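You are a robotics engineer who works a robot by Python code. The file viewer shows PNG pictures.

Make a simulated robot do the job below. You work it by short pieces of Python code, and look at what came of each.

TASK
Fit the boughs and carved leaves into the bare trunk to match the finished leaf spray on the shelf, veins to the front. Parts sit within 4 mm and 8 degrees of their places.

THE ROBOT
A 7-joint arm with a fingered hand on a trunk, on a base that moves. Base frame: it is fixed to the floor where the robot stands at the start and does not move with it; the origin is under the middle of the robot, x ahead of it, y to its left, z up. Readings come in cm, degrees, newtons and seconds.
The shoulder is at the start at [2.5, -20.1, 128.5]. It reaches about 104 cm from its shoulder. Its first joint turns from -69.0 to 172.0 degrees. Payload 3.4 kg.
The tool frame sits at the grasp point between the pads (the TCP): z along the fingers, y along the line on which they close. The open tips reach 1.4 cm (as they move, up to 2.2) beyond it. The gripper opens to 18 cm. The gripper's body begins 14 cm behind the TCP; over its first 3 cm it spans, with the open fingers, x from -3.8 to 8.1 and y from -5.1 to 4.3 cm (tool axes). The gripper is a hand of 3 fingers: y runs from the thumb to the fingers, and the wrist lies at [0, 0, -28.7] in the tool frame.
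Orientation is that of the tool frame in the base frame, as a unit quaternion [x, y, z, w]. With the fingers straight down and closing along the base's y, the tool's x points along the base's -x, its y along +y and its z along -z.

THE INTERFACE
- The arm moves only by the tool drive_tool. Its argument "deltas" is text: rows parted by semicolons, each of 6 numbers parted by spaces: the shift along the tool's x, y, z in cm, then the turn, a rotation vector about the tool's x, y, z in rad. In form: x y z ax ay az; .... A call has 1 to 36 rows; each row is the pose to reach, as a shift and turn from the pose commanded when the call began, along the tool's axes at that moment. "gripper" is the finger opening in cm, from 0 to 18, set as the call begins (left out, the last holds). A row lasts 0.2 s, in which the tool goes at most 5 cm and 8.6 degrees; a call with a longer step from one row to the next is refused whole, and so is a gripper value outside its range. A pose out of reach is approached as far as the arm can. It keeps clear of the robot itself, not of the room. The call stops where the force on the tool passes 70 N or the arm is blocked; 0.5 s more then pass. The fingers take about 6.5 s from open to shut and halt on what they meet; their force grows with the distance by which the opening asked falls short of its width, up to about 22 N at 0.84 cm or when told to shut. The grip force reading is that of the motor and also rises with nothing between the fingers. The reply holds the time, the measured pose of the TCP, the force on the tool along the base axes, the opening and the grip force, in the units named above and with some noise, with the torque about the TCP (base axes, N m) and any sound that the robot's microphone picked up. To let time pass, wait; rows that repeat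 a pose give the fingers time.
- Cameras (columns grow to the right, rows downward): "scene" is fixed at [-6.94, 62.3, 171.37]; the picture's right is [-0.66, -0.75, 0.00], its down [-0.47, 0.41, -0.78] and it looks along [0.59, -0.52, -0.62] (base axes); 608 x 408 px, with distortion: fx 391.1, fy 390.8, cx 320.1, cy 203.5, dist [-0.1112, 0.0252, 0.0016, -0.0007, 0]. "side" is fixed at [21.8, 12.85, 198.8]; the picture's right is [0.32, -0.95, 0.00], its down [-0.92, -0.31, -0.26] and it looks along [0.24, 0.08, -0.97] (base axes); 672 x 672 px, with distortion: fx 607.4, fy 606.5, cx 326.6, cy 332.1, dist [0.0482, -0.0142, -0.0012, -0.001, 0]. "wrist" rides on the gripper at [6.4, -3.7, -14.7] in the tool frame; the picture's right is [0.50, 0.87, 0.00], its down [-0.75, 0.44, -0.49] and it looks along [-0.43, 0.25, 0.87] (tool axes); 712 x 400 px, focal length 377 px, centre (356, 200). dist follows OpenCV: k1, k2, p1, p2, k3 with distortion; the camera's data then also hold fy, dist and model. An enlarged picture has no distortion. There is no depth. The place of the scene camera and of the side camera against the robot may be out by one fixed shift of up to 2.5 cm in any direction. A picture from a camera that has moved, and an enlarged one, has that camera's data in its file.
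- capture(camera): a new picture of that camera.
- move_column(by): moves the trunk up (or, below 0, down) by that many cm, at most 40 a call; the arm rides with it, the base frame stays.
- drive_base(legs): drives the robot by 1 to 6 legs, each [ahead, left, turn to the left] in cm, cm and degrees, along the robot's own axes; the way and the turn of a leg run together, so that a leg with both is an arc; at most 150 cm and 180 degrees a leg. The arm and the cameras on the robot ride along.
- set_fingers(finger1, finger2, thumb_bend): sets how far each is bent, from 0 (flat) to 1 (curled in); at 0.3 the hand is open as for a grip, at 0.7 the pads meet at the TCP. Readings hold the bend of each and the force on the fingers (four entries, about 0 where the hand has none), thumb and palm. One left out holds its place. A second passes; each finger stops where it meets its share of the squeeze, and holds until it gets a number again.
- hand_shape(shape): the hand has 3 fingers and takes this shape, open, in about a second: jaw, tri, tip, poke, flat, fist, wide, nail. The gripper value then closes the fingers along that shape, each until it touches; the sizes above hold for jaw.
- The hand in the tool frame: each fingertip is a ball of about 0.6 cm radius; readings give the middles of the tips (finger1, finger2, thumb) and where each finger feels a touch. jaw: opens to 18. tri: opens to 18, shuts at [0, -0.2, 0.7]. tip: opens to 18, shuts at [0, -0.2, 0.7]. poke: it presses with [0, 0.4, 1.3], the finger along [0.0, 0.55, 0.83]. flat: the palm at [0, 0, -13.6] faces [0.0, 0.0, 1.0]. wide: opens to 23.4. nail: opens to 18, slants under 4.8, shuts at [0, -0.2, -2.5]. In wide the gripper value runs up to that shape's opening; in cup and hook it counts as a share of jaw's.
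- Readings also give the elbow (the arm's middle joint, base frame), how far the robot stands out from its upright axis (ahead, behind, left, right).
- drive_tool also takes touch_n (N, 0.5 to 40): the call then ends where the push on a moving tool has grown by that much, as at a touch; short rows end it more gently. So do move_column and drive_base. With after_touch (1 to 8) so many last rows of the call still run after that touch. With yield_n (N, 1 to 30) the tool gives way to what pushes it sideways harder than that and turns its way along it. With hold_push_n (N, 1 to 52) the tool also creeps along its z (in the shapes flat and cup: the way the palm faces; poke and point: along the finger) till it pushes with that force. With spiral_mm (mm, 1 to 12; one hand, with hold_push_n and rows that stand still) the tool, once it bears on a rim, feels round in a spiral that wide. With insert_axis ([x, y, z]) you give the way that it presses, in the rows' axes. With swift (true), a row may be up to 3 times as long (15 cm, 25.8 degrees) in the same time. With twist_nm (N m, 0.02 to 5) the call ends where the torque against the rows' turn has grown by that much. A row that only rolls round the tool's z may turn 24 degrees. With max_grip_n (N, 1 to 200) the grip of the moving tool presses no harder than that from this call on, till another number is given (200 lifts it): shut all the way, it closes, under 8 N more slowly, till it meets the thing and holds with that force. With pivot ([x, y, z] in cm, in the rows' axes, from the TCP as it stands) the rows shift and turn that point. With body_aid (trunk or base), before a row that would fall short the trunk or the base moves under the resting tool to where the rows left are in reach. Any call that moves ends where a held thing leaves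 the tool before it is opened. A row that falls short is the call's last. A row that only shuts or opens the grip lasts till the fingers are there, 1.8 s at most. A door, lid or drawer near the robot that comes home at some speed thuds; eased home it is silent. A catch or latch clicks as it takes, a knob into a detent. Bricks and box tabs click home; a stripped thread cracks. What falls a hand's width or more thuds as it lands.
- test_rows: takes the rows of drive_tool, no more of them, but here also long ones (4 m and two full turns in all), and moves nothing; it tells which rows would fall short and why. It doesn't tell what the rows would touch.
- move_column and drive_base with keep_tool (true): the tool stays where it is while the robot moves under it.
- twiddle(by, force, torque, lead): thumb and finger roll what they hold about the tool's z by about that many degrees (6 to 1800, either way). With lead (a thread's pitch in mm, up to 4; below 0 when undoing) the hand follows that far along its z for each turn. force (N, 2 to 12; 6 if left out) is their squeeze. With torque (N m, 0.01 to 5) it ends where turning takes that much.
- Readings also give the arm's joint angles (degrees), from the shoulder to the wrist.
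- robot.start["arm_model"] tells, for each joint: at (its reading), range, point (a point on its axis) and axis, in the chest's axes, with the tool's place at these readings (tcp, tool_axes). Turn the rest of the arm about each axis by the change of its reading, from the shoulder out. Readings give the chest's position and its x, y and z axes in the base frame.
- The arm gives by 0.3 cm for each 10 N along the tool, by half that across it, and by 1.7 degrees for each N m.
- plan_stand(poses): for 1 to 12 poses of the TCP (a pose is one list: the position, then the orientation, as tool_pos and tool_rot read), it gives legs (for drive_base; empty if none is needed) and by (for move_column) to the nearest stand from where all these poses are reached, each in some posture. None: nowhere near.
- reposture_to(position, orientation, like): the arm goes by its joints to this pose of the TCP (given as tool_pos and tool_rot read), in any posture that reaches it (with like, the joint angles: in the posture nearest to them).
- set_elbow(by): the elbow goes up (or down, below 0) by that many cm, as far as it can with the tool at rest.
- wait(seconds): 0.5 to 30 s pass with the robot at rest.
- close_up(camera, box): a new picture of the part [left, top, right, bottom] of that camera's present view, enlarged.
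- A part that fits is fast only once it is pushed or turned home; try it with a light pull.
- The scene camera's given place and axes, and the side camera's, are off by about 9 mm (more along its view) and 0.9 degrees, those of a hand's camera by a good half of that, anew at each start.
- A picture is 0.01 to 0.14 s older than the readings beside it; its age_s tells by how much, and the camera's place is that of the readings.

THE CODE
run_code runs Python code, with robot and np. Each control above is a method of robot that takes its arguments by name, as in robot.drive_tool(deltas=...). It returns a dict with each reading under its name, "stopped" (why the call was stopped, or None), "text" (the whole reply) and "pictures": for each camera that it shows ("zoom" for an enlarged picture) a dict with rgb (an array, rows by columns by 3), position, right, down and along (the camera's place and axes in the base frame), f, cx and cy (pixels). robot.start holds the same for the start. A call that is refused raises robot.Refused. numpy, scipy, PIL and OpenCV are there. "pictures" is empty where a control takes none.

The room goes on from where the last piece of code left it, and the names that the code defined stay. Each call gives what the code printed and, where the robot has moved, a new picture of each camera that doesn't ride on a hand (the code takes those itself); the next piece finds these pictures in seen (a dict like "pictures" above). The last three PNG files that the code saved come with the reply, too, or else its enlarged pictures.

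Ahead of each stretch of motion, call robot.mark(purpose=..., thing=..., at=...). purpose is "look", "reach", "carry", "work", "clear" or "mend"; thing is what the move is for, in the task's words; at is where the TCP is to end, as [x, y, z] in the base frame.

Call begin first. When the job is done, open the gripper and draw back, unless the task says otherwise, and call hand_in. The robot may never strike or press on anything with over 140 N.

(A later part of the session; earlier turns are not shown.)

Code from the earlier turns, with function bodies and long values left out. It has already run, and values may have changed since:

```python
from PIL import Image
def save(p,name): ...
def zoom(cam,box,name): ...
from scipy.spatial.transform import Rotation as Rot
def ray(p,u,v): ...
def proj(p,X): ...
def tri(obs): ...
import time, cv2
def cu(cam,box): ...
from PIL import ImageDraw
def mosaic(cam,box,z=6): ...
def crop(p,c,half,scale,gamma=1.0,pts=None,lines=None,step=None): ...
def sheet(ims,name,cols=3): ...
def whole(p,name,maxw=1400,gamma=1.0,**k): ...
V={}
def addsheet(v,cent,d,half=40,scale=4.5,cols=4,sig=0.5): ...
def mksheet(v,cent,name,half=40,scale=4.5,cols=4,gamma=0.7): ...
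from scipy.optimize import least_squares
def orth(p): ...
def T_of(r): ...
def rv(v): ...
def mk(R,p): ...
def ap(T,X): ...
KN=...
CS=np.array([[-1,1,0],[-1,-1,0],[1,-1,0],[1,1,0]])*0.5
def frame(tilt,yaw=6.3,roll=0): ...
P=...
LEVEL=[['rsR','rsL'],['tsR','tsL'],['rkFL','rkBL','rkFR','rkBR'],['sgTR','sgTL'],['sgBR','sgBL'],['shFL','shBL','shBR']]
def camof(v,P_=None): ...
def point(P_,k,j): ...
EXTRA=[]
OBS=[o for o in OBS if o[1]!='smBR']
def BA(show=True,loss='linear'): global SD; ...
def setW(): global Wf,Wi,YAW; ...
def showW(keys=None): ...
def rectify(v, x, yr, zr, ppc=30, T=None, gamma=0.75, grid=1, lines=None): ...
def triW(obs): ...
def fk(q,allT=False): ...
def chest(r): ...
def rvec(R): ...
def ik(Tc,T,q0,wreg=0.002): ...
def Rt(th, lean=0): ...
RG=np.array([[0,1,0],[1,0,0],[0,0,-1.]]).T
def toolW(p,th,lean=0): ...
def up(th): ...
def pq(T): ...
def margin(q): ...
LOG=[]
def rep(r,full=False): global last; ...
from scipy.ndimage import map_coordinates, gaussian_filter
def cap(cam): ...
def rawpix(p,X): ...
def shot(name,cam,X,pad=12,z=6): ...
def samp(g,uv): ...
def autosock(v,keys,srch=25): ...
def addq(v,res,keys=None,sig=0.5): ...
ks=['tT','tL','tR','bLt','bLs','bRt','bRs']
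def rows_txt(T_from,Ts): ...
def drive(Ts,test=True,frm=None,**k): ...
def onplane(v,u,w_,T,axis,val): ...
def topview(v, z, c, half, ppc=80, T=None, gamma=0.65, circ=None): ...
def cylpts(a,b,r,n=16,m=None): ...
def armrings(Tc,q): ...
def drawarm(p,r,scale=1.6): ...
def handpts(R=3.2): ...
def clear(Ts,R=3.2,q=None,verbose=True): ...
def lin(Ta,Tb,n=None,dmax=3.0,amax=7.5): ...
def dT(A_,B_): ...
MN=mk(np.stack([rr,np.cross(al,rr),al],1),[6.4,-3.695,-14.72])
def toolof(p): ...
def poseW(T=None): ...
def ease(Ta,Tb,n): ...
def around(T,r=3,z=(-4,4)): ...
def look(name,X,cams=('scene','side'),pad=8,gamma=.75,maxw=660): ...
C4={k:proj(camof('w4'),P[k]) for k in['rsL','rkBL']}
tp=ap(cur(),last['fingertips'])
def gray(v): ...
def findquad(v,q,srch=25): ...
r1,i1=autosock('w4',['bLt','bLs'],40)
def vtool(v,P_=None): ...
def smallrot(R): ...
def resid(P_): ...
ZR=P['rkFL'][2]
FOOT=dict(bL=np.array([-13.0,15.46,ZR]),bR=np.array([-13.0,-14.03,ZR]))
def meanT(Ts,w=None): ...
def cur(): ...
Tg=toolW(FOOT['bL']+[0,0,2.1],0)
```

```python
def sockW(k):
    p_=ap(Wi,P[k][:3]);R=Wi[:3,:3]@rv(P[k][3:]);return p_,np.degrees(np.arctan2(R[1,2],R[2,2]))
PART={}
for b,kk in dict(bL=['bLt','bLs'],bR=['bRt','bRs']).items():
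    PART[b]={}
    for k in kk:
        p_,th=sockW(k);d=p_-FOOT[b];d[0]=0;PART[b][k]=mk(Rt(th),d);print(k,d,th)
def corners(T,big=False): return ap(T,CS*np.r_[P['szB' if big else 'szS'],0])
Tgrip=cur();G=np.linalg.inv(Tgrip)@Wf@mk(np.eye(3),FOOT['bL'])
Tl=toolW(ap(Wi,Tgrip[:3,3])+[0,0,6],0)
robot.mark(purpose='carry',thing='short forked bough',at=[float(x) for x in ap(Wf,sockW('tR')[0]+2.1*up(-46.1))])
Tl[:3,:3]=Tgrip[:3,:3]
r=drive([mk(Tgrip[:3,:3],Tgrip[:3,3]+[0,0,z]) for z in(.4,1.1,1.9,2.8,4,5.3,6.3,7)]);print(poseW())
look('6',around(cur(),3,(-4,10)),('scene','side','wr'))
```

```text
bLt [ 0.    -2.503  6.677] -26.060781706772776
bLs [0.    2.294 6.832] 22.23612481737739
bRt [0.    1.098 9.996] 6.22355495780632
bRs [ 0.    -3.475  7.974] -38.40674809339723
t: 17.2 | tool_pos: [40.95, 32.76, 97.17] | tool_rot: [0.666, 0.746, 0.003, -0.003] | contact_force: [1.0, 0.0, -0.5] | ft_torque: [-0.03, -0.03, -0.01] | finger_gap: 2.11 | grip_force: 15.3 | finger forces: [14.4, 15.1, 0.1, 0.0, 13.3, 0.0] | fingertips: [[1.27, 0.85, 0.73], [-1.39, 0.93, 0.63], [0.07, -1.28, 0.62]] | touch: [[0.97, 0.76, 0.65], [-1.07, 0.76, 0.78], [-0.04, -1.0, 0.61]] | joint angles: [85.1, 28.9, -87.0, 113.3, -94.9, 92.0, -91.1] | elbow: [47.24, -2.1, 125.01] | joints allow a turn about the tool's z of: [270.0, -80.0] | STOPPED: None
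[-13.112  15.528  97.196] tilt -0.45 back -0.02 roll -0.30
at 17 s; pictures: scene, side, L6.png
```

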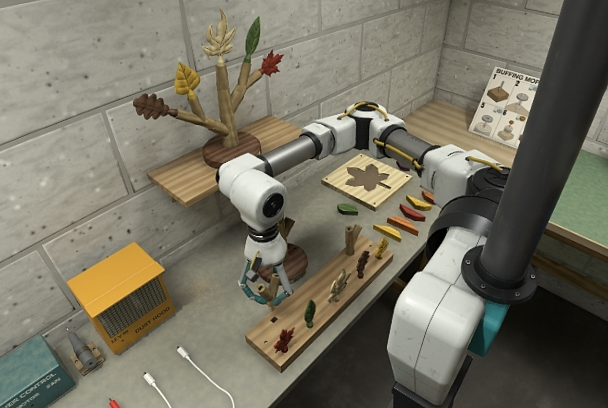

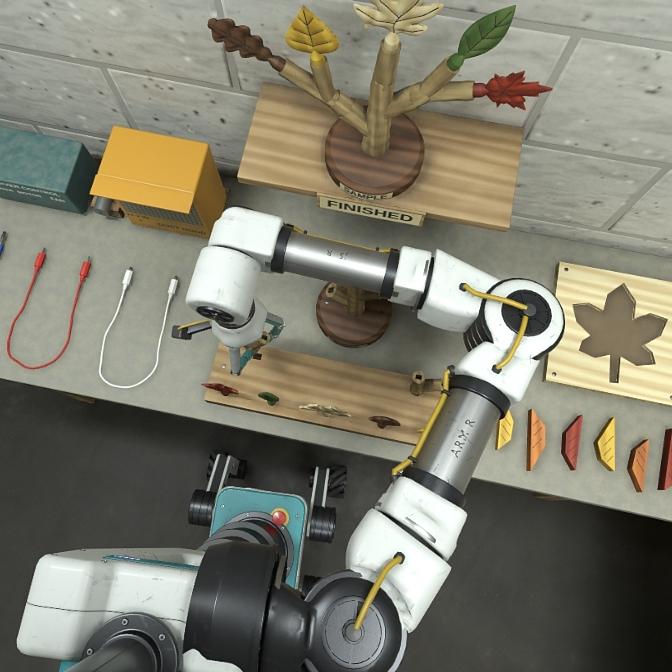

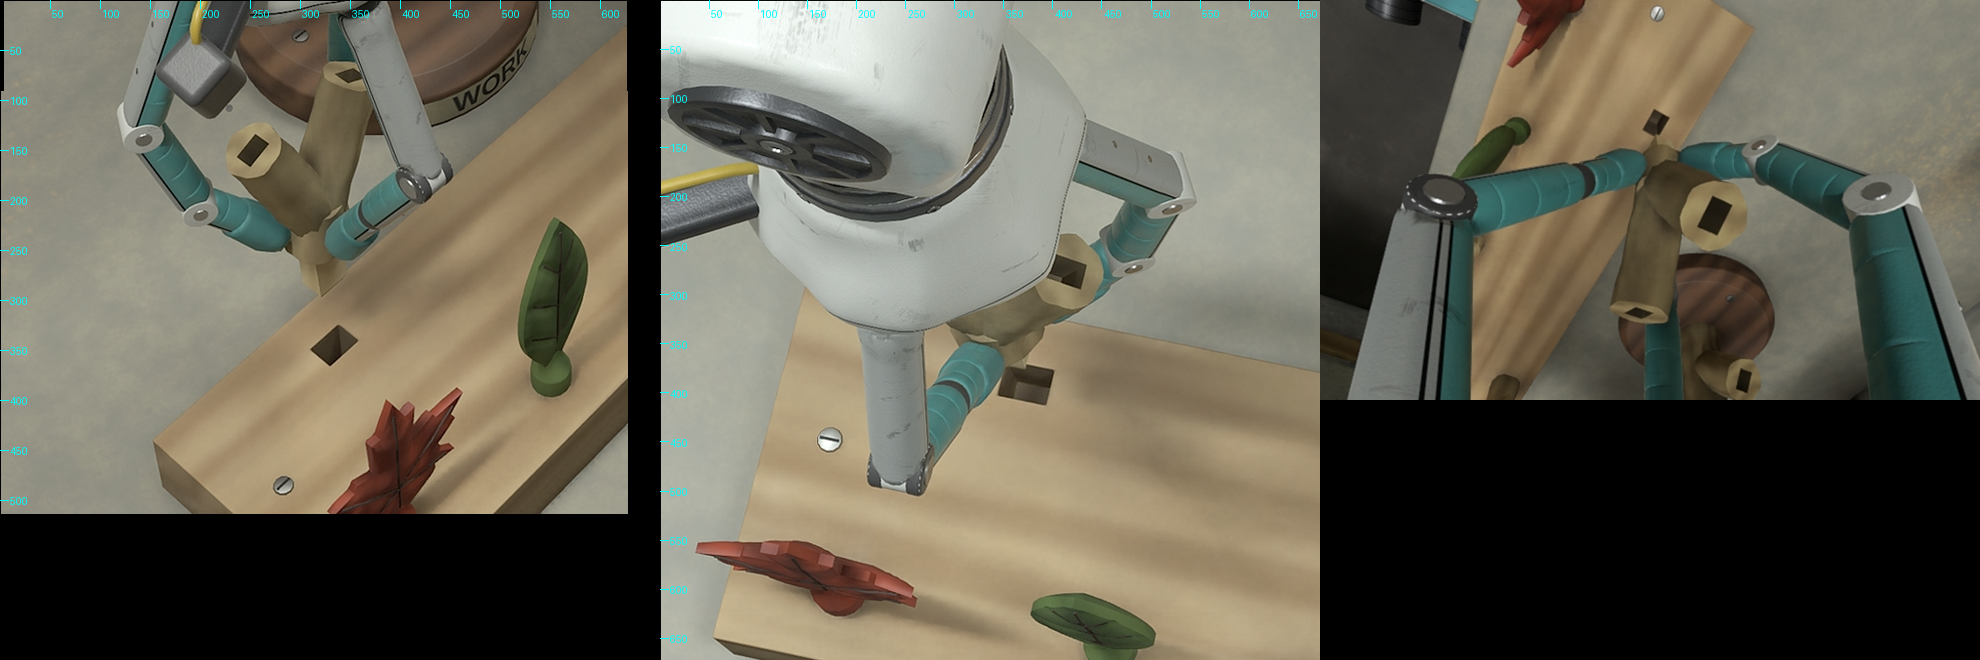

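```python
def wcam(v,T):
    p=V[v];c=P['c_wrist'];M=T@MN;R=M[:3,:3];o=M[:3,3]+R@c[:3];R=R@rv(c[3:6])
    return dict(position=o,right=R[:,0],down=R[:,1],along=R[:,2],f=p['f']*(1+c[6]),cx=p['cx'],cy=p['cy'],rgb=p['rgb'])
def settool(v,T):
    p=V[v];camof(v);M=T@MN;p['position']=M[:3,3];p['R0']=M[:3,:3]
def C_(v,T): return wcam(v,T) if V[v]['cam']=='wrist' else camof(v)
def quadobs(v,T,G,X,inpart,srch,label=''):
    Xw=ap(T@G,X) if inpart else X;q0=proj(C_(v,T),Xw);q,sc=findquad(v,q0,srch)
    print(v,label,'shift',(q-q0).mean(0),'score %.2f'%sc);h=int(max(30,np.ptp(q,axis=0).max()*0.8))
    im=crop(V[v],q.mean(0),h,110/h,0.7,lines=[np.r_[q,q[:1]]]);ImageDraw.Draw(im).text((80,205),v+' '+label,fill=(255,255,0));IMS.append(im)
    return [(v,inpart,X[j],q[j],1.0 if V[v]['cam']=='wrist' else 0.5) for j in range(4)]
def fitTG(obs,T0,G0,sT=(.05,.1),sG=(.5,10)):
    def un(x): return mk(rv(x[3:6])@T0[:3,:3],T0[:3,3]+x[:3]),G0@mk(rv(x[9:]),x[6:9])
    def f(x):
        T,G=un(x);C={v:C_(v,T) for v in set(o[0] for o in obs)}
        return np.concatenate([(proj(C[v],ap(T@G,X) if ip else X)-uv)/s for v,ip,X,uv,s in obs]+[x[:3]/sT[0],x[3:6]/np.radians(sT[1]),x[6:9]/sG[0],x[9:]/np.radians(sG[1])])
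    s=least_squares(f,np.zeros(12),x_scale='jac');sd=np.sqrt(np.diag(np.linalg.inv(s.jac.T@s.jac)));T,G=un(s.x)
    print('fit rms %.2f max %.1f'%(np.sqrt(np.mean(s.fun**2)),np.abs(s.fun).max()),'dT',dT(T,T0),'sdG',sd[6:9],np.degrees(sd[9:]))
    print('  G',G[:3,3],np.degrees(rvec(RG@G[:3,:3])),' part',partW(T@G));return T,G
def partW(Tp): return poseW(Tp@mk(RG,[0,0,0]))
T=cur();hole=corners(Wf@mk(np.eye(3),FOOT['bL']),True);hole=hole.mean(0)+(hole-hole.mean(0))*1.1
shot('w6','wrist',np.r_[[(T@G@PART['bL'][k])[:3,3] for k in PART['bL']],hole,[P['tL'][:3]]],pad=40)
IMS=[];ob=[]
for k in PART['bL']:
    ob+=quadobs('w6',T,G,corners(PART['bL'][k]),True,130,k);ob+=quadobs('sc6',T,G,corners(PART['bL'][k]),True,20,k)
ob+=quadobs('w6',T,G,np.array([point(P,'tL',j) for j in range(4)]),False,30,'tL')
T,G=fitTG(ob,T,G);LOG[-1]['Tf']=T
ho=[quadobs(v,T,G,hole,False,20,'hole') for v in('w6','sc6','sd6')]
for h in ho:
    if h[0][0]=='w6': settool('w6',T)
    X=np.array([onplane(o[0],*o[3],Wf,2,ZR) for o in h]);print(h[0][0],X.mean(0),np.ptp(X,axis=0))
def boxlines(a,b,z0,z1):
    c=CS*[a,b,0];return [np.r_[c,c[:1]]+[0,0,z] for z in(z0,z1)]+[np.array([x+[0,0,z0],x+[0,0,z1]]) for x in c]
sheet(IMS,'q.png',4)
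c=proj(camof('sc6'),ap(T@G,[0,0,-1]))
sheet([crop(V['sc6'],c,45,7,.7),crop(V['sc6'],c,45,7,.7,lines=[proj(camof('sc6'),ap(T@G,L)) for L in boxlines(.9,1.3,0,-1.8)])],'a1.png')
```

```text
w6 bLt shift [75.663 48.973] score 0.79
sc6 bLt shift [-11.248  -9.358] score 0.87
w6 bLs shift [90.07  70.275] score 1.00
sc6 bLs shift [-11.462 -11.176] score 0.99
w6 tL shift [-6.523  5.778] score 1.00
fit rms 0.45 max 1.8 dT [ 0.04   0.051 -0.029  0.035  0.051  0.077] sdG [0.041 0.031 0.022] [0.162 0.328 0.092]
  G [-0.032  0.159  1.906] [0.704 3.208 0.556]  part [-12.914  15.562  95.261] tilt -1.18 back 3.24 roll 0.31
w6 hole shift [-1.874 -6.642] score 0.95
sc6 hole shift [-1.072  0.495] score 0.99
sd6 hole shift [-1.224  1.022] score 0.81
w6 [-13.053  15.513  88.262] [1.17  1.557 0.   ]
sc6 [-12.984  15.504  88.262] [1.163 1.572 0.   ]
sd6 [-13.039  15.489  88.262] [1.253 1.623 0.   ]
at 17 s; pictures: q.png, a1.png
```

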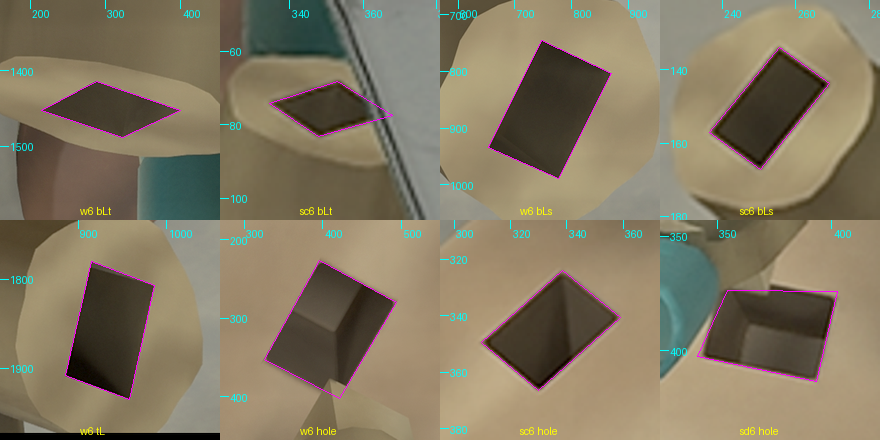

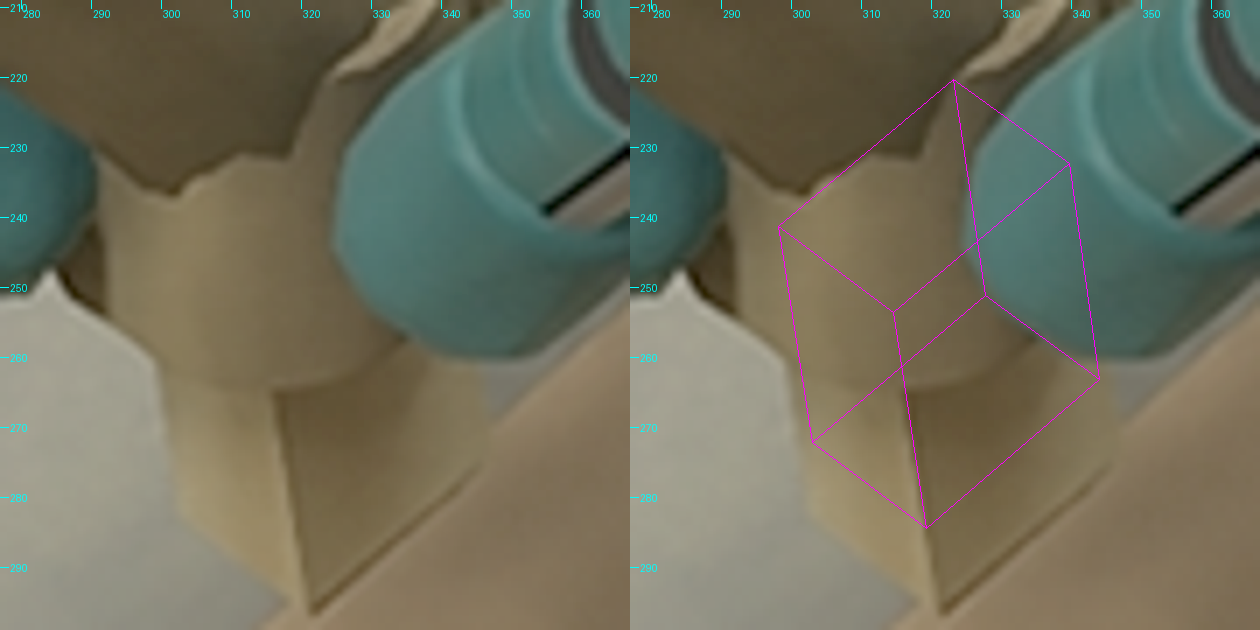

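```python
for k in PART['bL']: PART['bL'][k][1,3]-=0.04
G=G@mk(np.eye(3),[0,.04,0]);FOOT['bL'][1]=15.5;FOOT['bR'][1]=-14.0
for k in PART['bR']: PART['bR'][k][1,3]-=0.03
def ov(v,Tp,lines,c,half,scale,T=None):
    C=C_(v,cur() if T is None else T);return crop(V[v],proj(C,ap(Tp,c)),half,scale,.7,lines=[proj(C,ap(Tp,L)) for L in lines])
bl=boxlines(.92,1.32,0,-2.5)
sheet([ov('w6',T@G,bl,[-.4,.6,-2],90,3),ov('sc6',T@G,bl,[0,0,-1.5],45,6),ov('sd6',T@G,bl,[0,0,-2],45,6),ov('w6',T@G,[],[-.4,.6,-2],90,3),ov('sc6',T@G,[],[0,0,-1.5],45,6),ov('sd6',T@G,[],[0,0,-2],45,6)],'a1.png')
SOCK={}
for k in('tR','tL','tT'):
    p_,th=sockW(k);p_[0]=0;SOCK[k]=Wf@mk(Rt(th),p_)
def at(S,d,G): return S@mk(np.eye(3),[0,0,d])@np.linalg.inv(G)
from scipy.interpolate import CubicSpline
from scipy.spatial.transform import Slerp
def spline(Ta,vias,Tb,vmax=3.2,rot=(0,1),amax=6.5,n=None):
    # smooth path through work-frame via points; the turn runs over the share rot of the way
    pts=np.array([Ta[:3,3]]+[ap(Wf,v) for v in vias]+[Tb[:3,3]]);k=len(pts)-1
    from scipy.special import comb
    u=np.linspace(0,1,400)[:,None];cv=sum(comb(k,i)*u**i*(1-u)**(k-i)*pts[i] for i in range(k+1))
    s=np.r_[0,np.cumsum(np.linalg.norm(np.diff(cv,axis=0),axis=1))];L=s[-1];w_=rvec(Ta[:3,:3].T@Tb[:3,:3])
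    a=np.clip((s/L-rot[0])/(rot[1]-rot[0]),0,1);a=0.5*a+0.5*a*a*(3-2*a)
    cost=np.r_[0,np.cumsum(np.maximum(np.diff(s)/vmax,np.diff(a)*np.degrees(np.linalg.norm(w_))/amax))]
    n=n or min(36,int(np.ceil(cost[-1]))+3)
    vel=np.minimum(1,np.minimum((np.arange(n)+.7)/2.5,(np.arange(n)[::-1]+.5)/3.5));tt=np.cumsum(vel)/vel.sum()*cost[-1]
    return [mk(Ta[:3,:3]@rv(w_*np.interp(t,cost,a)),[np.interp(t,cost,cv[:,i]) for i in range(3)]) for t in tt]
Tpre=at(SOCK['tR'],3.3,G);print(poseW(Tpre))
pth=spline(cur(),[[-13,14,108],[-12,-6,108],[-6,-12,108],ap(Wi,at(SOCK['tR'],7,G)[:3,3])],Tpre,rot=(.15,.9))
for Tx in pth: print(poseW(Tx),ap(Wi@Tx@G,[0,0,-2.5]))
q=clear(pth+[at(SOCK['tR'],0,G)],1.6);print(robot.test_rows(deltas=rows_txt(cur(),pth+[at(SOCK['tR'],0,G),at(SOCK['tR'],9,G)]))['text'])
```

```text
[ -0.265  -7.907 103.473] tilt -45.37 back -3.20 roll -0.58
[-13.063  15.41   97.995] tilt -0.48 back 0.03 roll -0.22 [-13.047  15.484  93.595]
[-13.016  14.613  99.881] tilt -0.48 back 0.03 roll -0.22 [-12.999  14.688  95.48 ]
[-12.849  12.652 102.154] tilt -0.79 back 0.01 roll -0.23 [-12.831  12.751  97.754]
[-12.555  10.162 103.827] tilt -4.15 back -0.22 roll -0.35 [-12.52   10.518  99.441]
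[-12.126   7.435 105.047] tilt -8.71 back -0.53 roll -0.48 [-12.067   8.139 100.702]
[-11.552   4.607 105.935] tilt -14.13 back -0.91 roll -0.60 [-11.463   5.718 101.677]
[-10.81    1.75  106.567] tilt -20.06 back -1.34 roll -0.69 [-10.688   3.294 102.447]
[ -9.865  -1.087 106.983] tilt -26.15 back -1.79 roll -0.74 [ -9.708   0.885 103.052]
[ -8.657  -3.846 107.192] tilt -32.06 back -2.23 roll -0.74 [ -8.467  -1.48  103.486]
[ -7.091  -6.423 107.167] tilt -37.44 back -2.63 roll -0.70 [ -6.87   -3.721 103.7  ]
[ -5.018  -8.572 106.808] tilt -41.94 back -2.96 roll -0.64 [ -4.772  -5.607 103.565]
[ -2.4    -9.598 105.856] tilt -45.22 back -3.19 roll -0.58 [ -2.136  -6.454 102.788]
[ -0.757  -9.029 104.652] tilt -45.37 back -3.20 roll -0.58 [ -0.492  -5.876 101.593]
[ -0.296  -8.215 103.773] tilt -45.37 back -3.20 roll -0.58 [ -0.032  -5.062 100.714]
[ -0.265  -7.907 103.473] tilt -45.37 back -3.20 roll -0.58 [  0.     -4.754 100.414]
{('arm', 'shelf'): (4.2, 15), ('hand', 'shelf'): (3.5, 13), ('hand', 'sign'): (3.2, 14)} q [  66.   77.  -78.   98.  -52.   61. -169.] err 0.00 margin 2
every row is in reach
fingertips at the last pose, as now bent (base frame): [[57.8, 8.5, 108.2], [58.1, 6.6, 106.3], [55.8, 7.4, 107.3]]
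at 17 s; pictures: scene, side, a1.png
```

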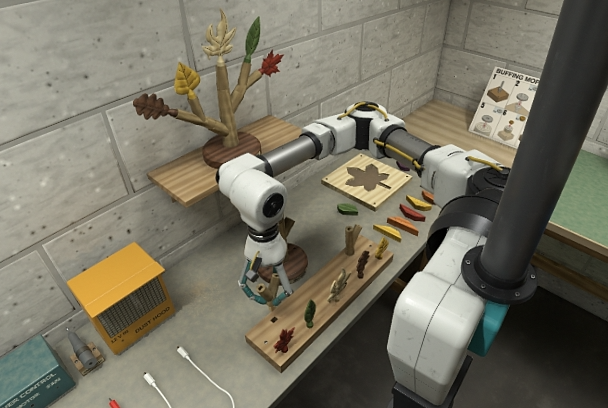

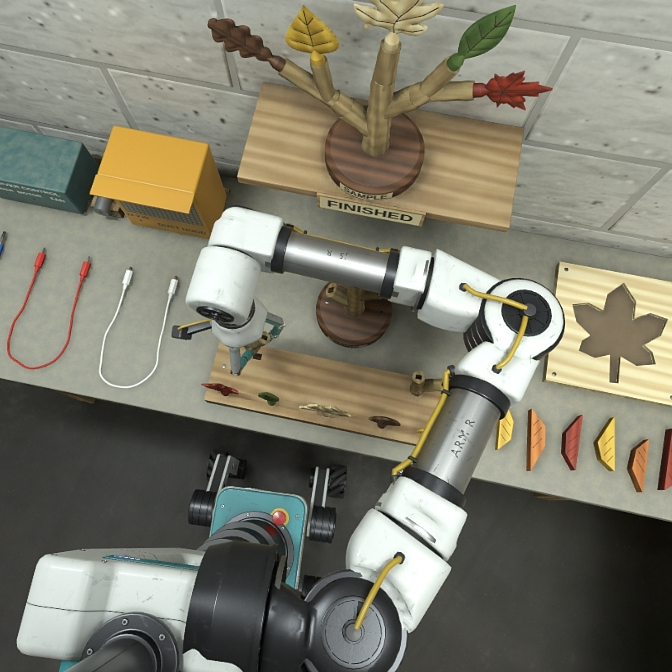

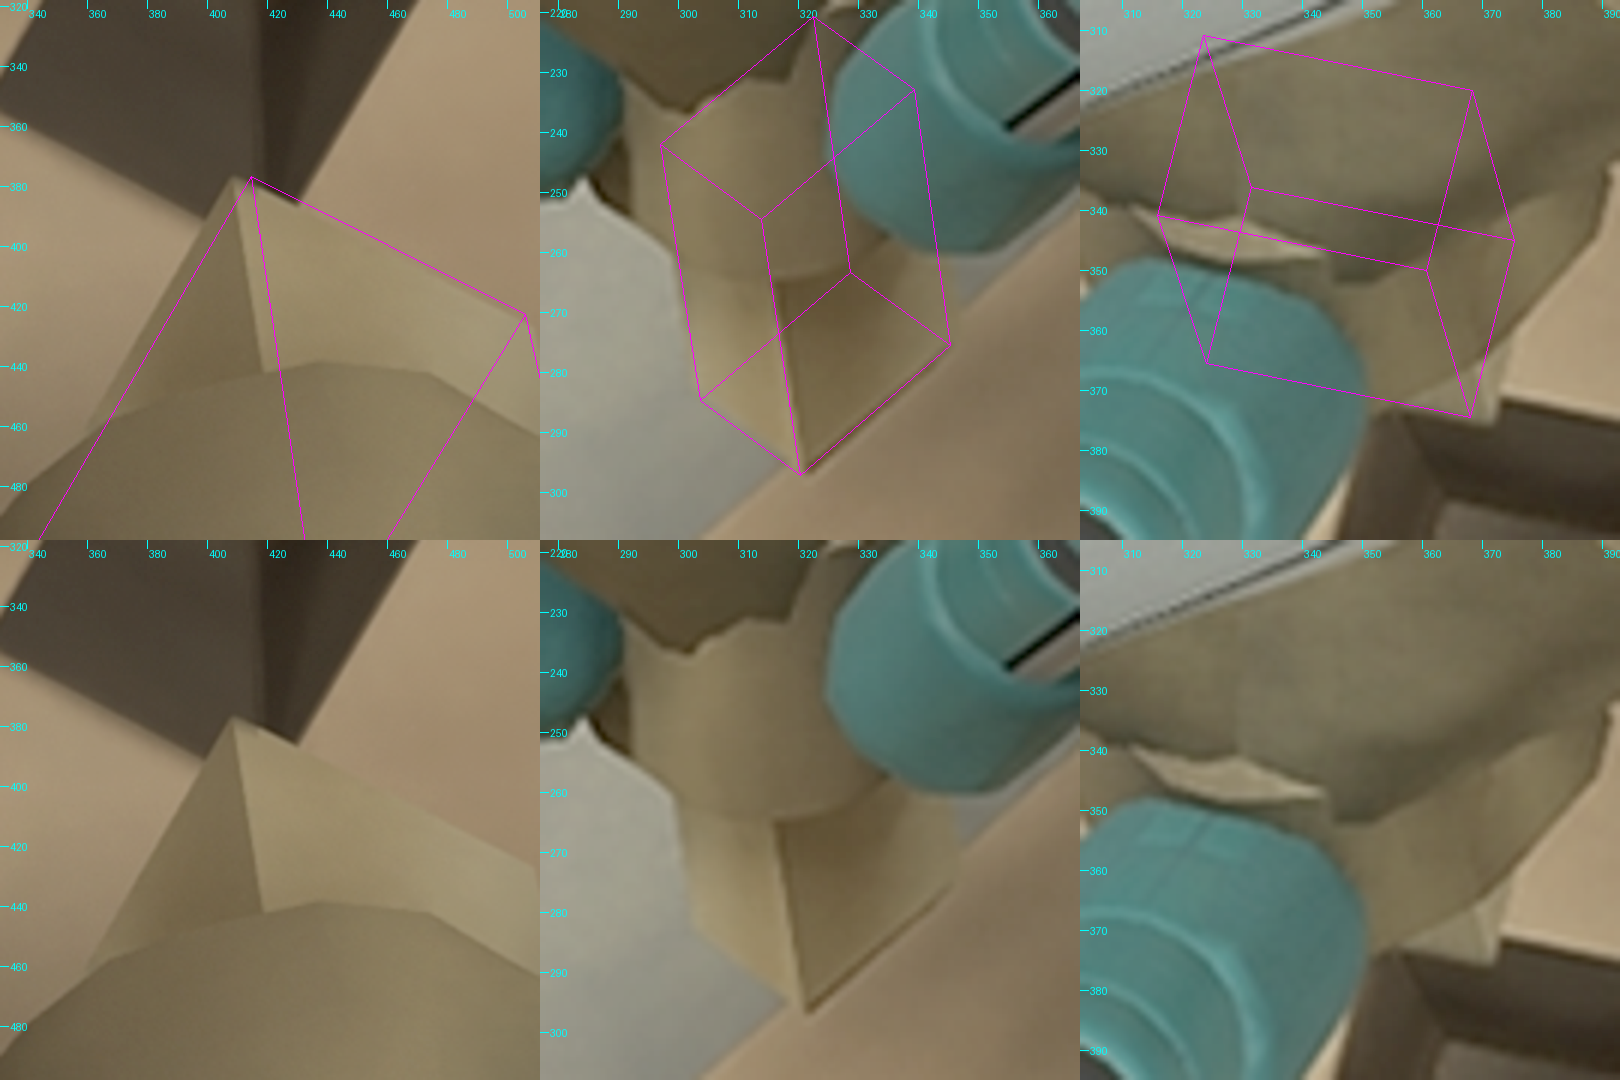

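```python
Tpre=at(SOCK['tR'],3.5,G)
pth=spline(cur(),[[-13,14,108],[-12,-6,108],[-6,-12,108],ap(Wi,at(SOCK['tR'],7.5,G)[:3,3])],Tpre,rot=(.15,.9),vmax=2.8)
r=drive(pth);print(poseW(),'want',poseW(Tpre))
def rel(S,Tp,L=2.5):
    D=np.linalg.inv(S)@Tp;print('in socket frame: foot',D[:3,3],'tenon end',ap(D,[0,0,-L]),'rot',np.degrees(rvec(D[:3,:3])));return D
rel(SOCK['tR'],cur()@G)
look('7',around(cur(),3,(-5,7)),('scene','side','wr'))
```

```text
t: 21.0 | tool_pos: [56.67, 10.86, 103.79] | tool_rot: [0.624, 0.682, 0.271, -0.269] | contact_force: [0.4, 0.0, 0.0] | ft_torque: [0.04, 0.0, -0.01] | finger_gap: 2.07 | grip_force: 15.5 | finger forces: [15.9, 17.2, 0.0, 0.0, 11.2, 0.0] | fingertips: [[1.32, 0.92, 0.78], [-1.58, 0.99, 0.73], [0.07, -1.28, 0.62]] | touch: [[0.97, 0.77, 0.62], [-1.03, 0.84, 0.65], [0.01, -0.87, 0.51]] | joint angles: [68.1, 78.7, -75.7, 97.5, -52.2, 65.4, -168.2] | elbow: [26.97, -27.79, 125.08] | joints allow a turn about the tool's z of: [340.0, 0.0] | STOPPED: None
[ -0.036  -8.057 103.879] tilt -44.88 back -3.11 roll -0.32 want [ -0.265  -8.051 103.612] tilt -45.37 back -3.20 roll -0.58
in socket frame: foot [0.226 0.173 3.69 ] tenon end [0.221 0.151 1.19 ] rot [-0.504  0.1    0.253]
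at 21 s; pictures: scene, side, L7.png
```

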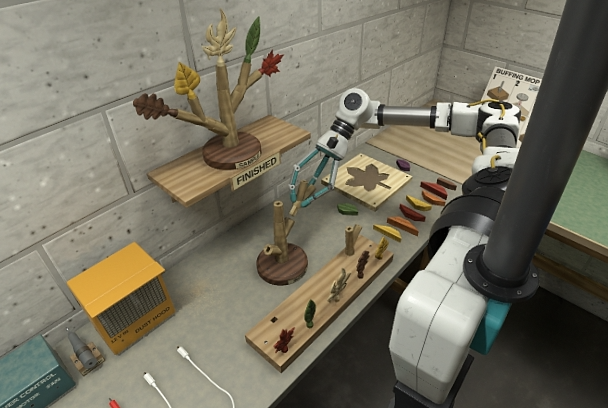

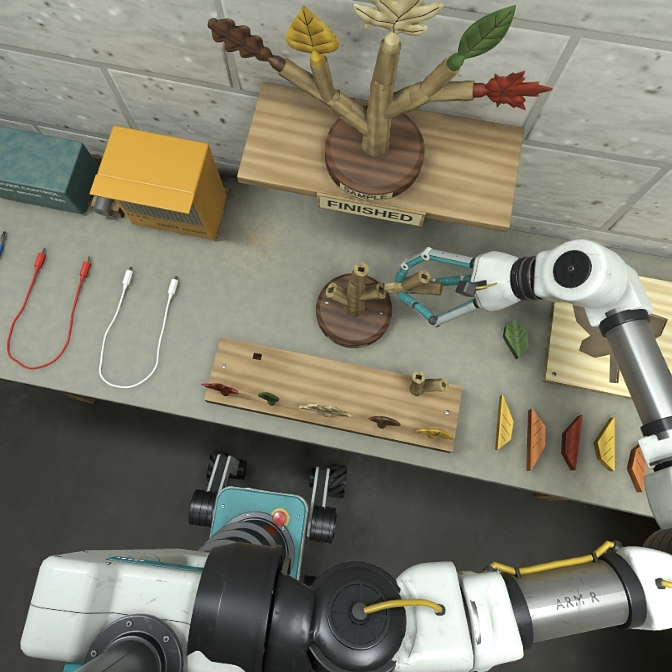

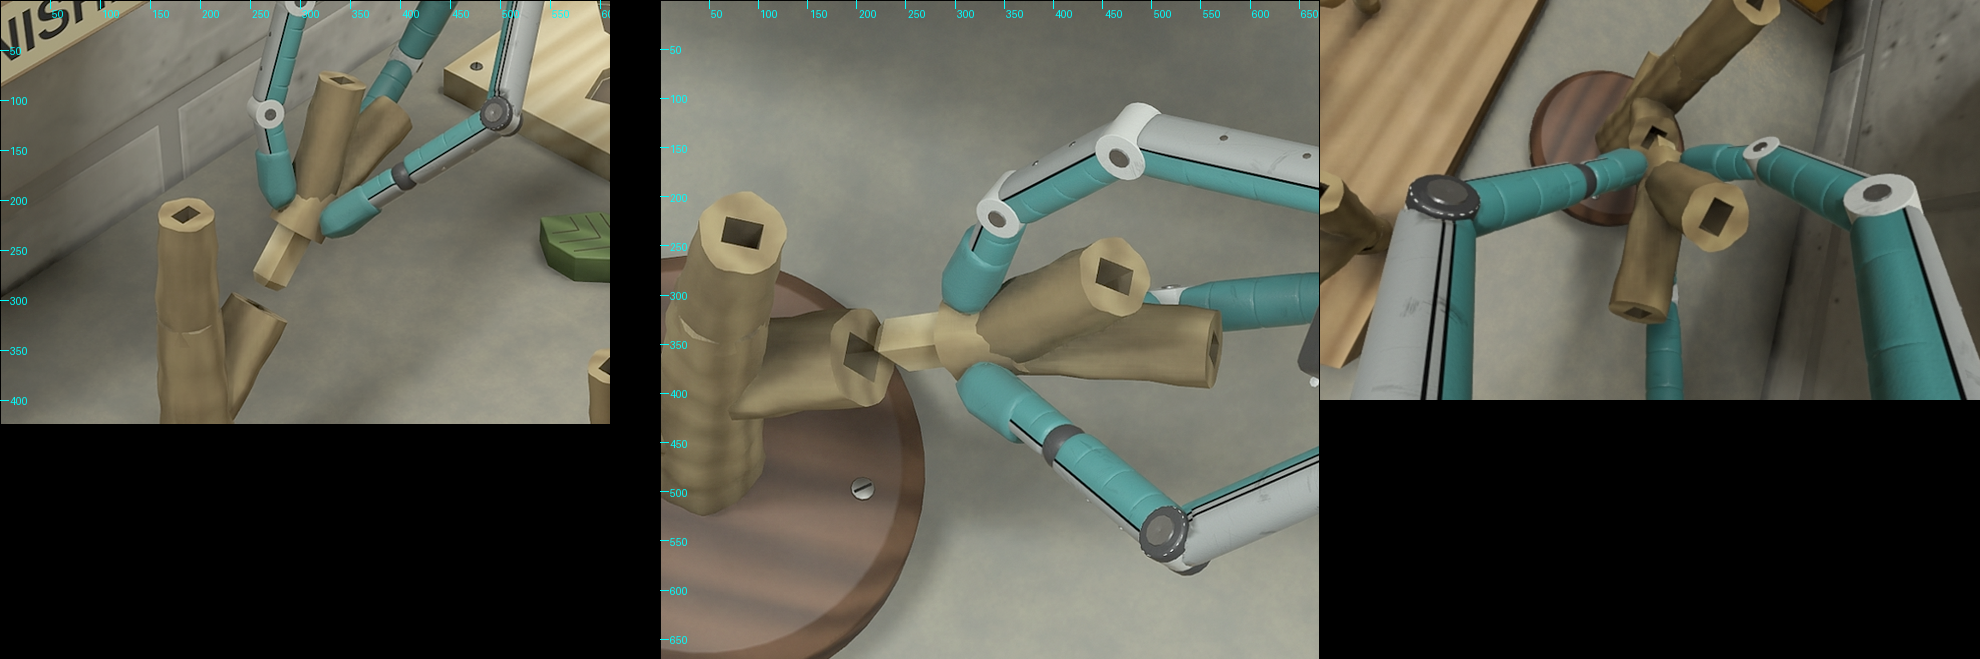

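```python
T=cur()
shot('w7','wrist',np.r_[[(T@G@PART['bL'][k])[:3,3] for k in PART['bL']],[P['tT'][:3],P['tR'][:3]]],pad=30)
IMS=[];ob=[]
for k in PART['bL']: ob+=quadobs('w7',T,G,corners(PART['bL'][k]),True,60,k)
ob+=quadobs('sc7',T,G,corners(PART['bL']['bLs']),True,12,'bLs');ob+=quadobs('sd7',T,G,corners(PART['bL']['bLs']),True,20,'bLs')
T,G=fitTG(ob,T,G);rel(SOCK['tR'],T@G)
bl=boxlines(.96,1.36,0,-2.5);sl=[ap(np.linalg.inv(T@G)@SOCK['tR'],L) for L in boxlines(1,1.4,0,0)[:1]]
sheet(IMS,'q.png',4)
sheet([ov('w7',T@G,bl+sl,[-.4,.6,-2.5],135,2,T),ov('sc7',T@G,bl+sl,[0,0,-2],45,6),ov('sd7',T@G,bl+sl,[0,0,-2.5],54,5),ov('w7',T@G,[],[-.4,.6,-2.5],135,2,T),ov('sc7',T@G,[],[0,0,-2],45,6),ov('sd7',T@G,[],[0,0,-2.5],54,5)],'a1.png')
```

```text
w7 bLt shift [-8.263  0.142] score 0.90
w7 bLs shift [9.328 8.548] score 0.98
sc7 bLs shift [1.103 0.045] score 0.89
sd7 bLs shift [1.048 0.236] score 0.96
fit rms 0.66 max 3.4 dT [-0.061 -0.009 -0.014  0.006 -0.017 -0.013] sdG [0.039 0.029 0.019] [0.154 0.318 0.094]
  G [0.006 0.225 1.892] [ 0.741  2.715 -0.769]  part [  0.232  -6.739 102.538] tilt -45.66 back -0.42 roll -1.06
in socket frame: foot [0.232 0.154 3.704] tenon end [0.251 0.135 1.204] rot [-0.427 -0.428 -1.062]
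at 21 s; pictures: q.png, a1.png
```

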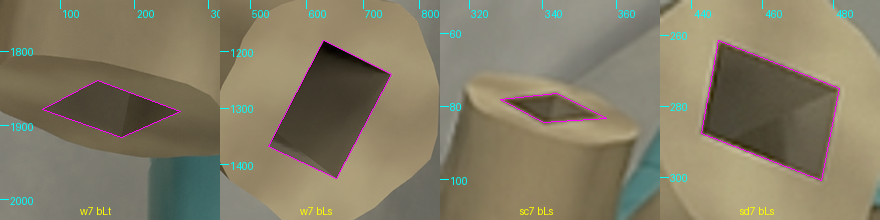

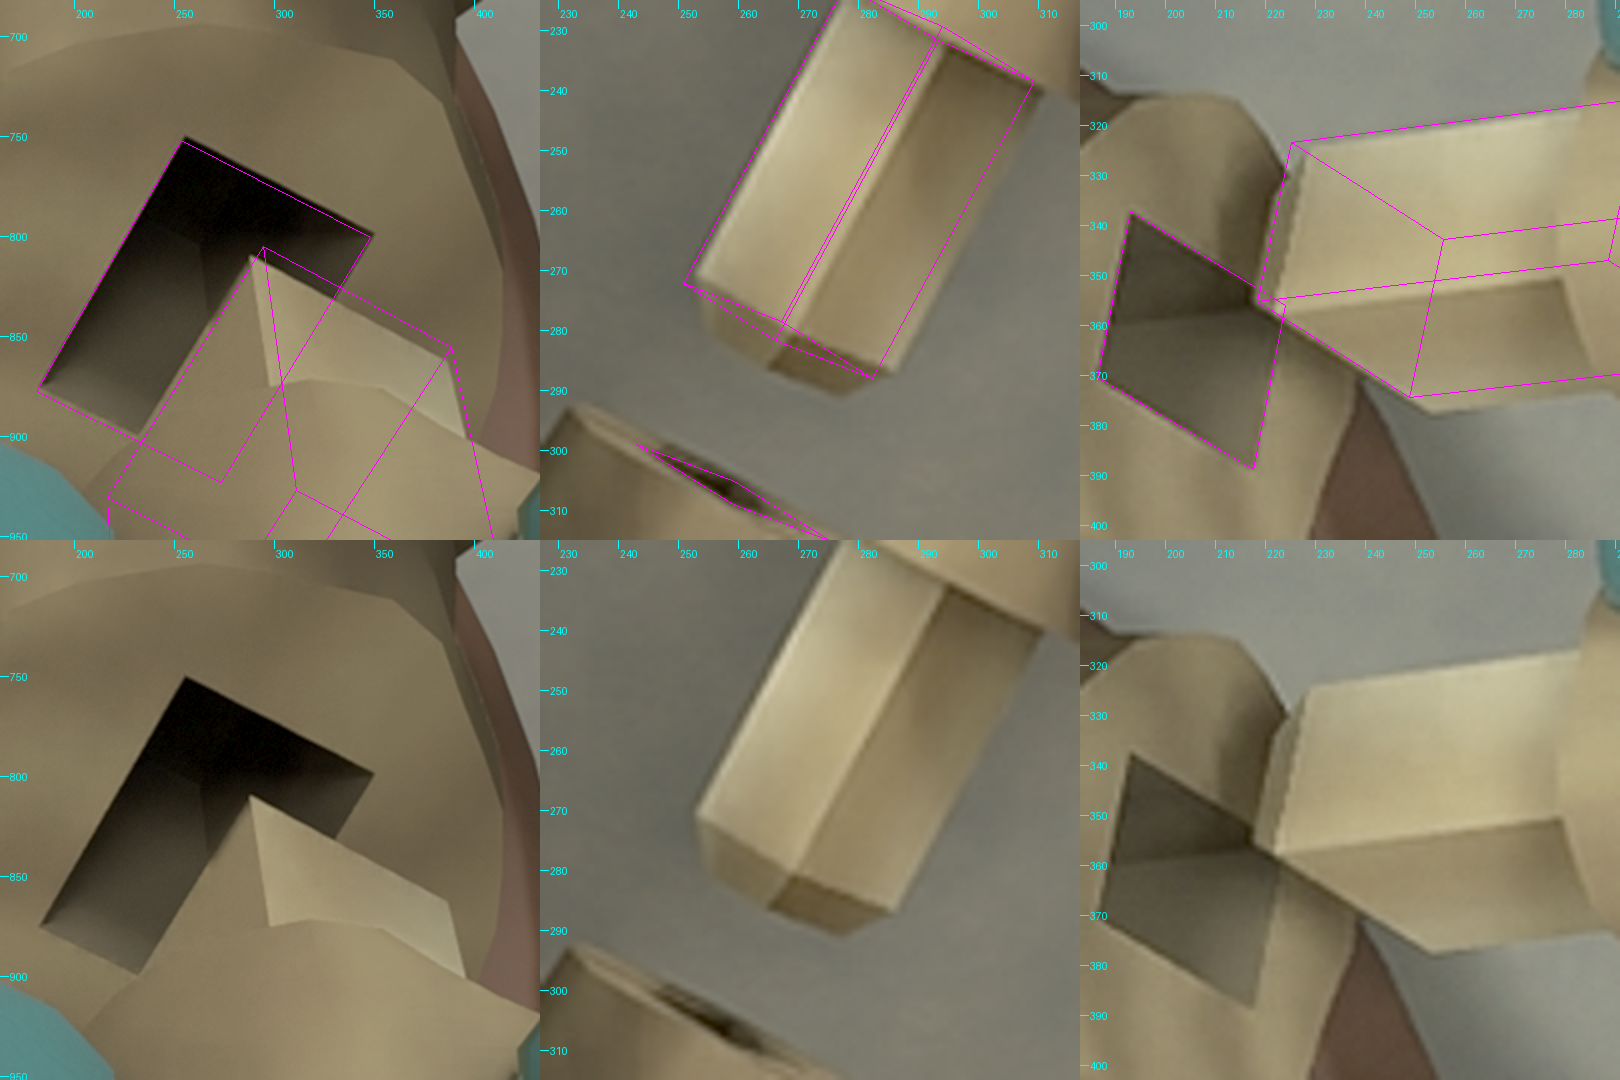

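```python
OVR={}
def ov(v,Tp,lines,c,half,scale,T=None,ox=0,oy=0,gamma=.7):
    C=C_(v,cur() if T is None else T);cc=proj(C,ap(Tp,c));OVR[v]=(int(round(cc[0]-half)),int(round(cc[1]-half)),scale,ox,oy)
    return crop(V[v],cc,half,scale,gamma,lines=[proj(C,ap(Tp,L)) for L in lines])
def px(v,x,y):
    x0,y0,s,ox,oy=OVR[v];return np.array([(x-ox)/s+x0,(y-oy)/s+y0])
ov('w7',T@G,[],[-.4,.6,-2.5],135,2,T,0,540);ov('sc7',T@G,[],[0,0,-2],45,6,T,540,540);ov('sd7',T@G,[],[0,0,-2.5],54,5,T,1080,540)
settool('w7',T)
for nm,o in dict(FL=[('w7',249,795),('sc7',794,873),('sd7',1276,854)],BL=[('w7',448,901),('sc7',696,813),('sd7',1309,688)],FR=[('sc7',894,911),('sd7',1432,954)]).items():
    X,e=tri([(camof(v),*px(v,x,y)) for v,x,y in o]);print(nm,ap(np.linalg.inv(T@G),X),ap(np.linalg.inv(SOCK['tR']),X),e)
tc=CS*[.98,1.38,0]+[0,0,-2.42];tt=CS*[.98,1.38,0];sc_=corners(SOCK['tR'],True)
ob2=[(v,True,X,px(v,x,y),s) for v,X,x,y,s in[('w7',tc[0],249,795,.7),('w7',tc[3],448,901,.7),('sc7',tc[3],696,813,.4),('sc7',tc[0],794,873,.4),('sc7',tc[1],894,911,.4),('sc7',tt[0],947,585,.4),('sc7',tt[1],1044,632,.4),('sd7',tc[3],1309,688,.4),('sd7',tc[0],1276,854,.4),('sd7',tc[1],1432,954,.4)]]
ob2+=[('w7',False,sc_[j],px('w7',x,y),.7) for j,x,y in[(0,185,677),(3,375,773),(1,40,925)]]
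T,G=fitTG([o[:4]+(o[4]*3,) for o in ob]+ob2,cur(),G);LOG[-1]['Tf']=T;rel(SOCK['tR'],T@G)
```

```text
FL [-0.553  0.647 -2.379] [-0.292  0.793  1.316] [0.01, 0.01, 0.0]
BL [ 0.454  0.652 -2.387] [0.715 0.78  1.316] [0.01, 0.01, 0.01]
FR [-0.56  -0.759 -2.379] [-0.324 -0.613  1.326] [0.0, 0.0]
fit rms 0.85 max 3.4 dT [-0.073 -0.039 -0.013 -0.031 -0.006 -0.024] sdG [0.007 0.008 0.019] [0.054 0.053 0.132]
  G [-0.033  0.203  1.9  ] [ 0.453  2.94  -0.919]  part [  0.198  -6.79  102.506] tilt -45.34 back -0.20 roll -1.24
in socket frame: foot [0.198 0.095 3.718] tenon end [0.206 0.062 1.218] rot [-0.747 -0.204 -1.238]
at 21 s; pictures: none, as the robot has not moved
```

```python
S=SOCK['tR']
r=drive([at(S,d,G) for d in(3.35,3.05,2.8,2.55,2.3,2.0,1.6,1.2,.8,.5,.25,0)],touch_n=7)
rel(S,cur()@G)
look('8',around(cur(),3,(-5,7)),('scene','side','wr'))
```

```text
t: 23.8 | tool_pos: [56.19, 13.39, 101.18] | tool_rot: [0.614, 0.687, 0.277, -0.272] | contact_force: [-0.8, -2.4, 1.0] | ft_torque: [0.0, 0.02, 0.03] | finger_gap: 1.96 | grip_force: 15.7 | finger forces: [16.1, 17.5, 0.1, 0.1, 11.4, 0.0] | fingertips: [[1.32, 0.92, 0.78], [-1.39, 1.05, 0.65], [0.07, -1.28, 0.62]] | touch: [[1.0, 0.79, 0.62], [-1.09, 0.87, 0.69], [0.05, -0.84, 0.69]] | joint angles: [65.3, 76.8, -76.5, 98.9, -53.0, 61.0, -169.2] | elbow: [28.08, -27.54, 123.98] | joints allow a turn about the tool's z of: [350.0, 0.0] | STOPPED: None
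in socket frame: foot [0.073 0.032 0.06 ] tenon end [ 0.071  0.033 -2.44 ] rot [ 0.016  0.051 -0.018]
at 24 s; pictures: scene, side, L8.png
```

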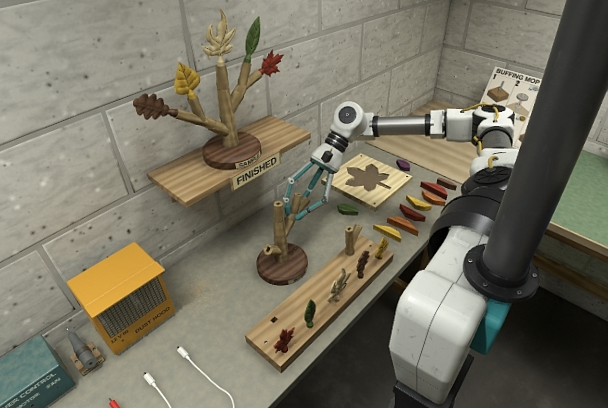

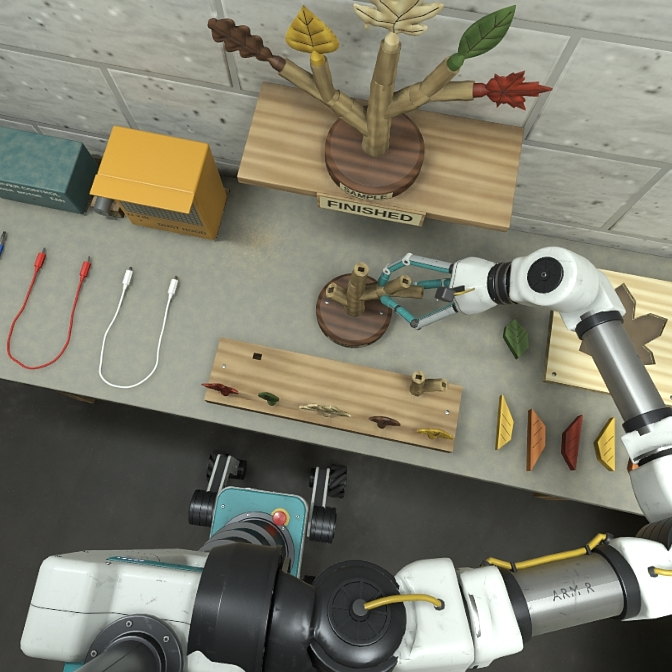

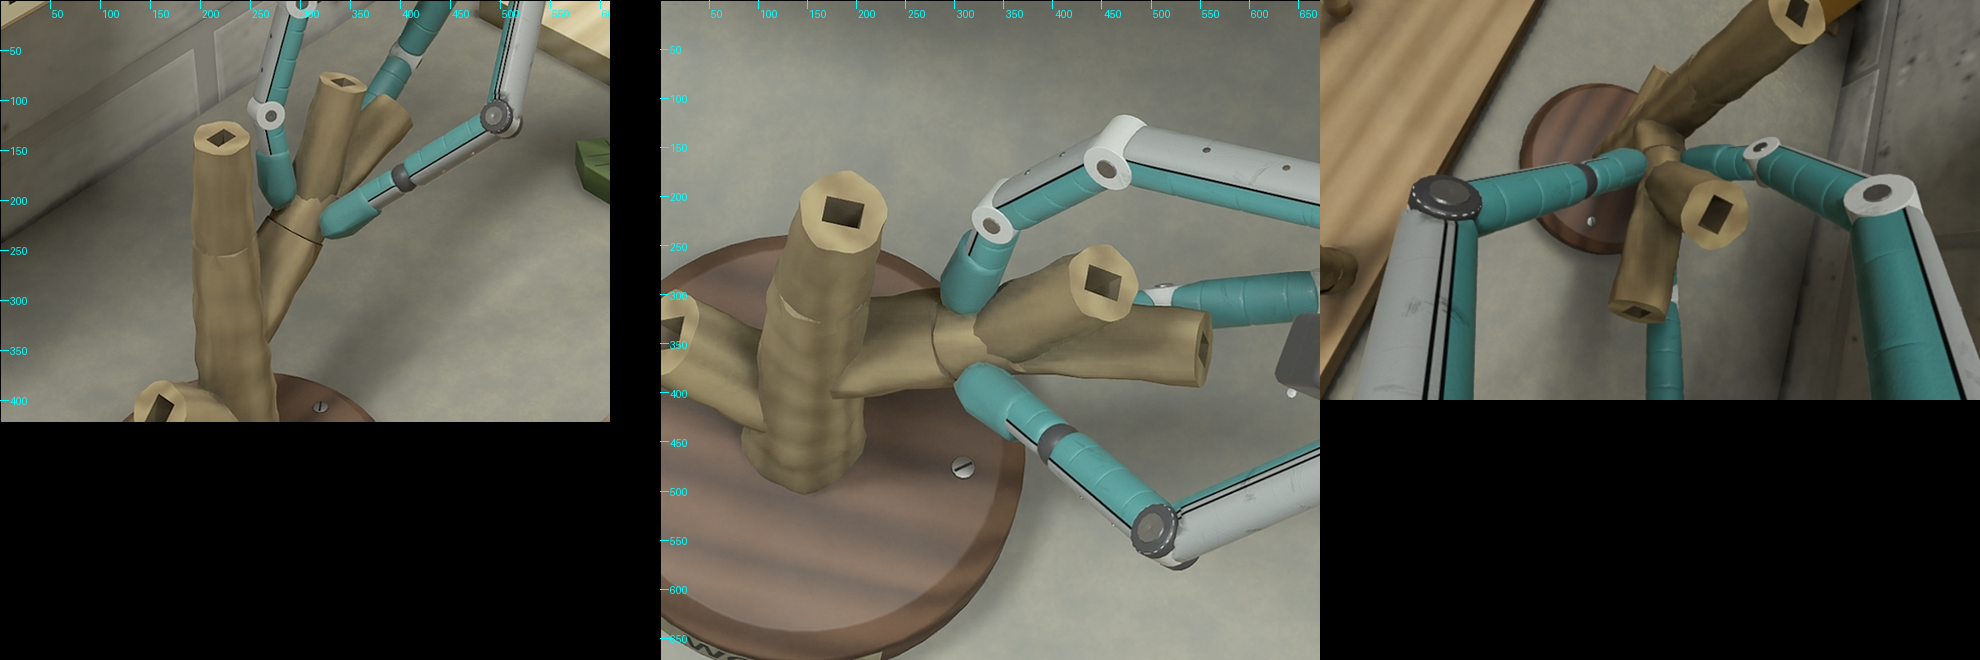

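```python
def axial(S,ds,**k):
    # rows along the socket's axis (positive: out), from the commanded pose
    a=cur()[:3,:3].T@S[:3,2]
    r=rep(robot.drive_tool(deltas='; '.join('%.4f %.4f %.4f 0 0 0'%tuple(a*d) for d in ds),**k))
    print('  force in socket frame',S[:3,:3].T@np.array(r.get('mean force',r['contact_force'])));return r
robot.mark(purpose='work',thing='short forked bough',at=[float(x) for x in at(S,0,G)[:3,3]])
r=axial(S,[-.15,-.3,-.45,-.5,-.5,-.5],touch_n=22)
rel(S,cur()@G)
def seam(name,S,cams=('scene','side','wrist')):
    ims=[]
    for c in cams:
        v={'scene':'sc','side':'sd','wrist':'w'}[c]+name;shot(v,c,[S[:3,3]],5);h={'scene':60,'side':90,'wrist':180}[c]
        ims.append(crop(V[v],proj(camof(v),S[:3,3]),h,180/h,.7))
    sheet(ims,'S%s.png'%name)
seam('9',S)
```

```text
t: 25.2 | tool_pos: [56.08, 13.5, 101.06] | tool_rot: [0.615, 0.686, 0.279, -0.272] | contact_force: [-0.3, -7.1, 6.8] | mean force: [-1.15, -6.52, 5.87] | ft_torque: [0.04, 0.0, -0.01] | finger_gap: 2.06 | grip_force: 22.2 | finger forces: [23.2, 24.0, 0.0, 0.0, 18.2, 0.1] | fingertips: [[1.35, 0.91, 0.64], [-1.39, 1.05, 0.65], [0.01, -1.21, 0.62]] | touch: [[0.98, 0.8, 0.63], [-1.11, 0.9, 0.67], [0.01, -0.96, 0.66]] | joint angles: [65.2, 76.6, -76.4, 99.0, -53.2, 60.6, -169.0] | elbow: [28.0, -27.43, 124.08] | joints allow a turn about the tool's z of: [350.0, 0.0] | STOPPED: None
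  force in socket frame [-1.909 -0.168  8.638]
in socket frame: foot [-0.016 -0.033 -0.123] tenon end [-0.009 -0.026 -2.623] rot [ 0.159 -0.153 -0.062]
at 25 s; pictures: scene, side, S9.png
```

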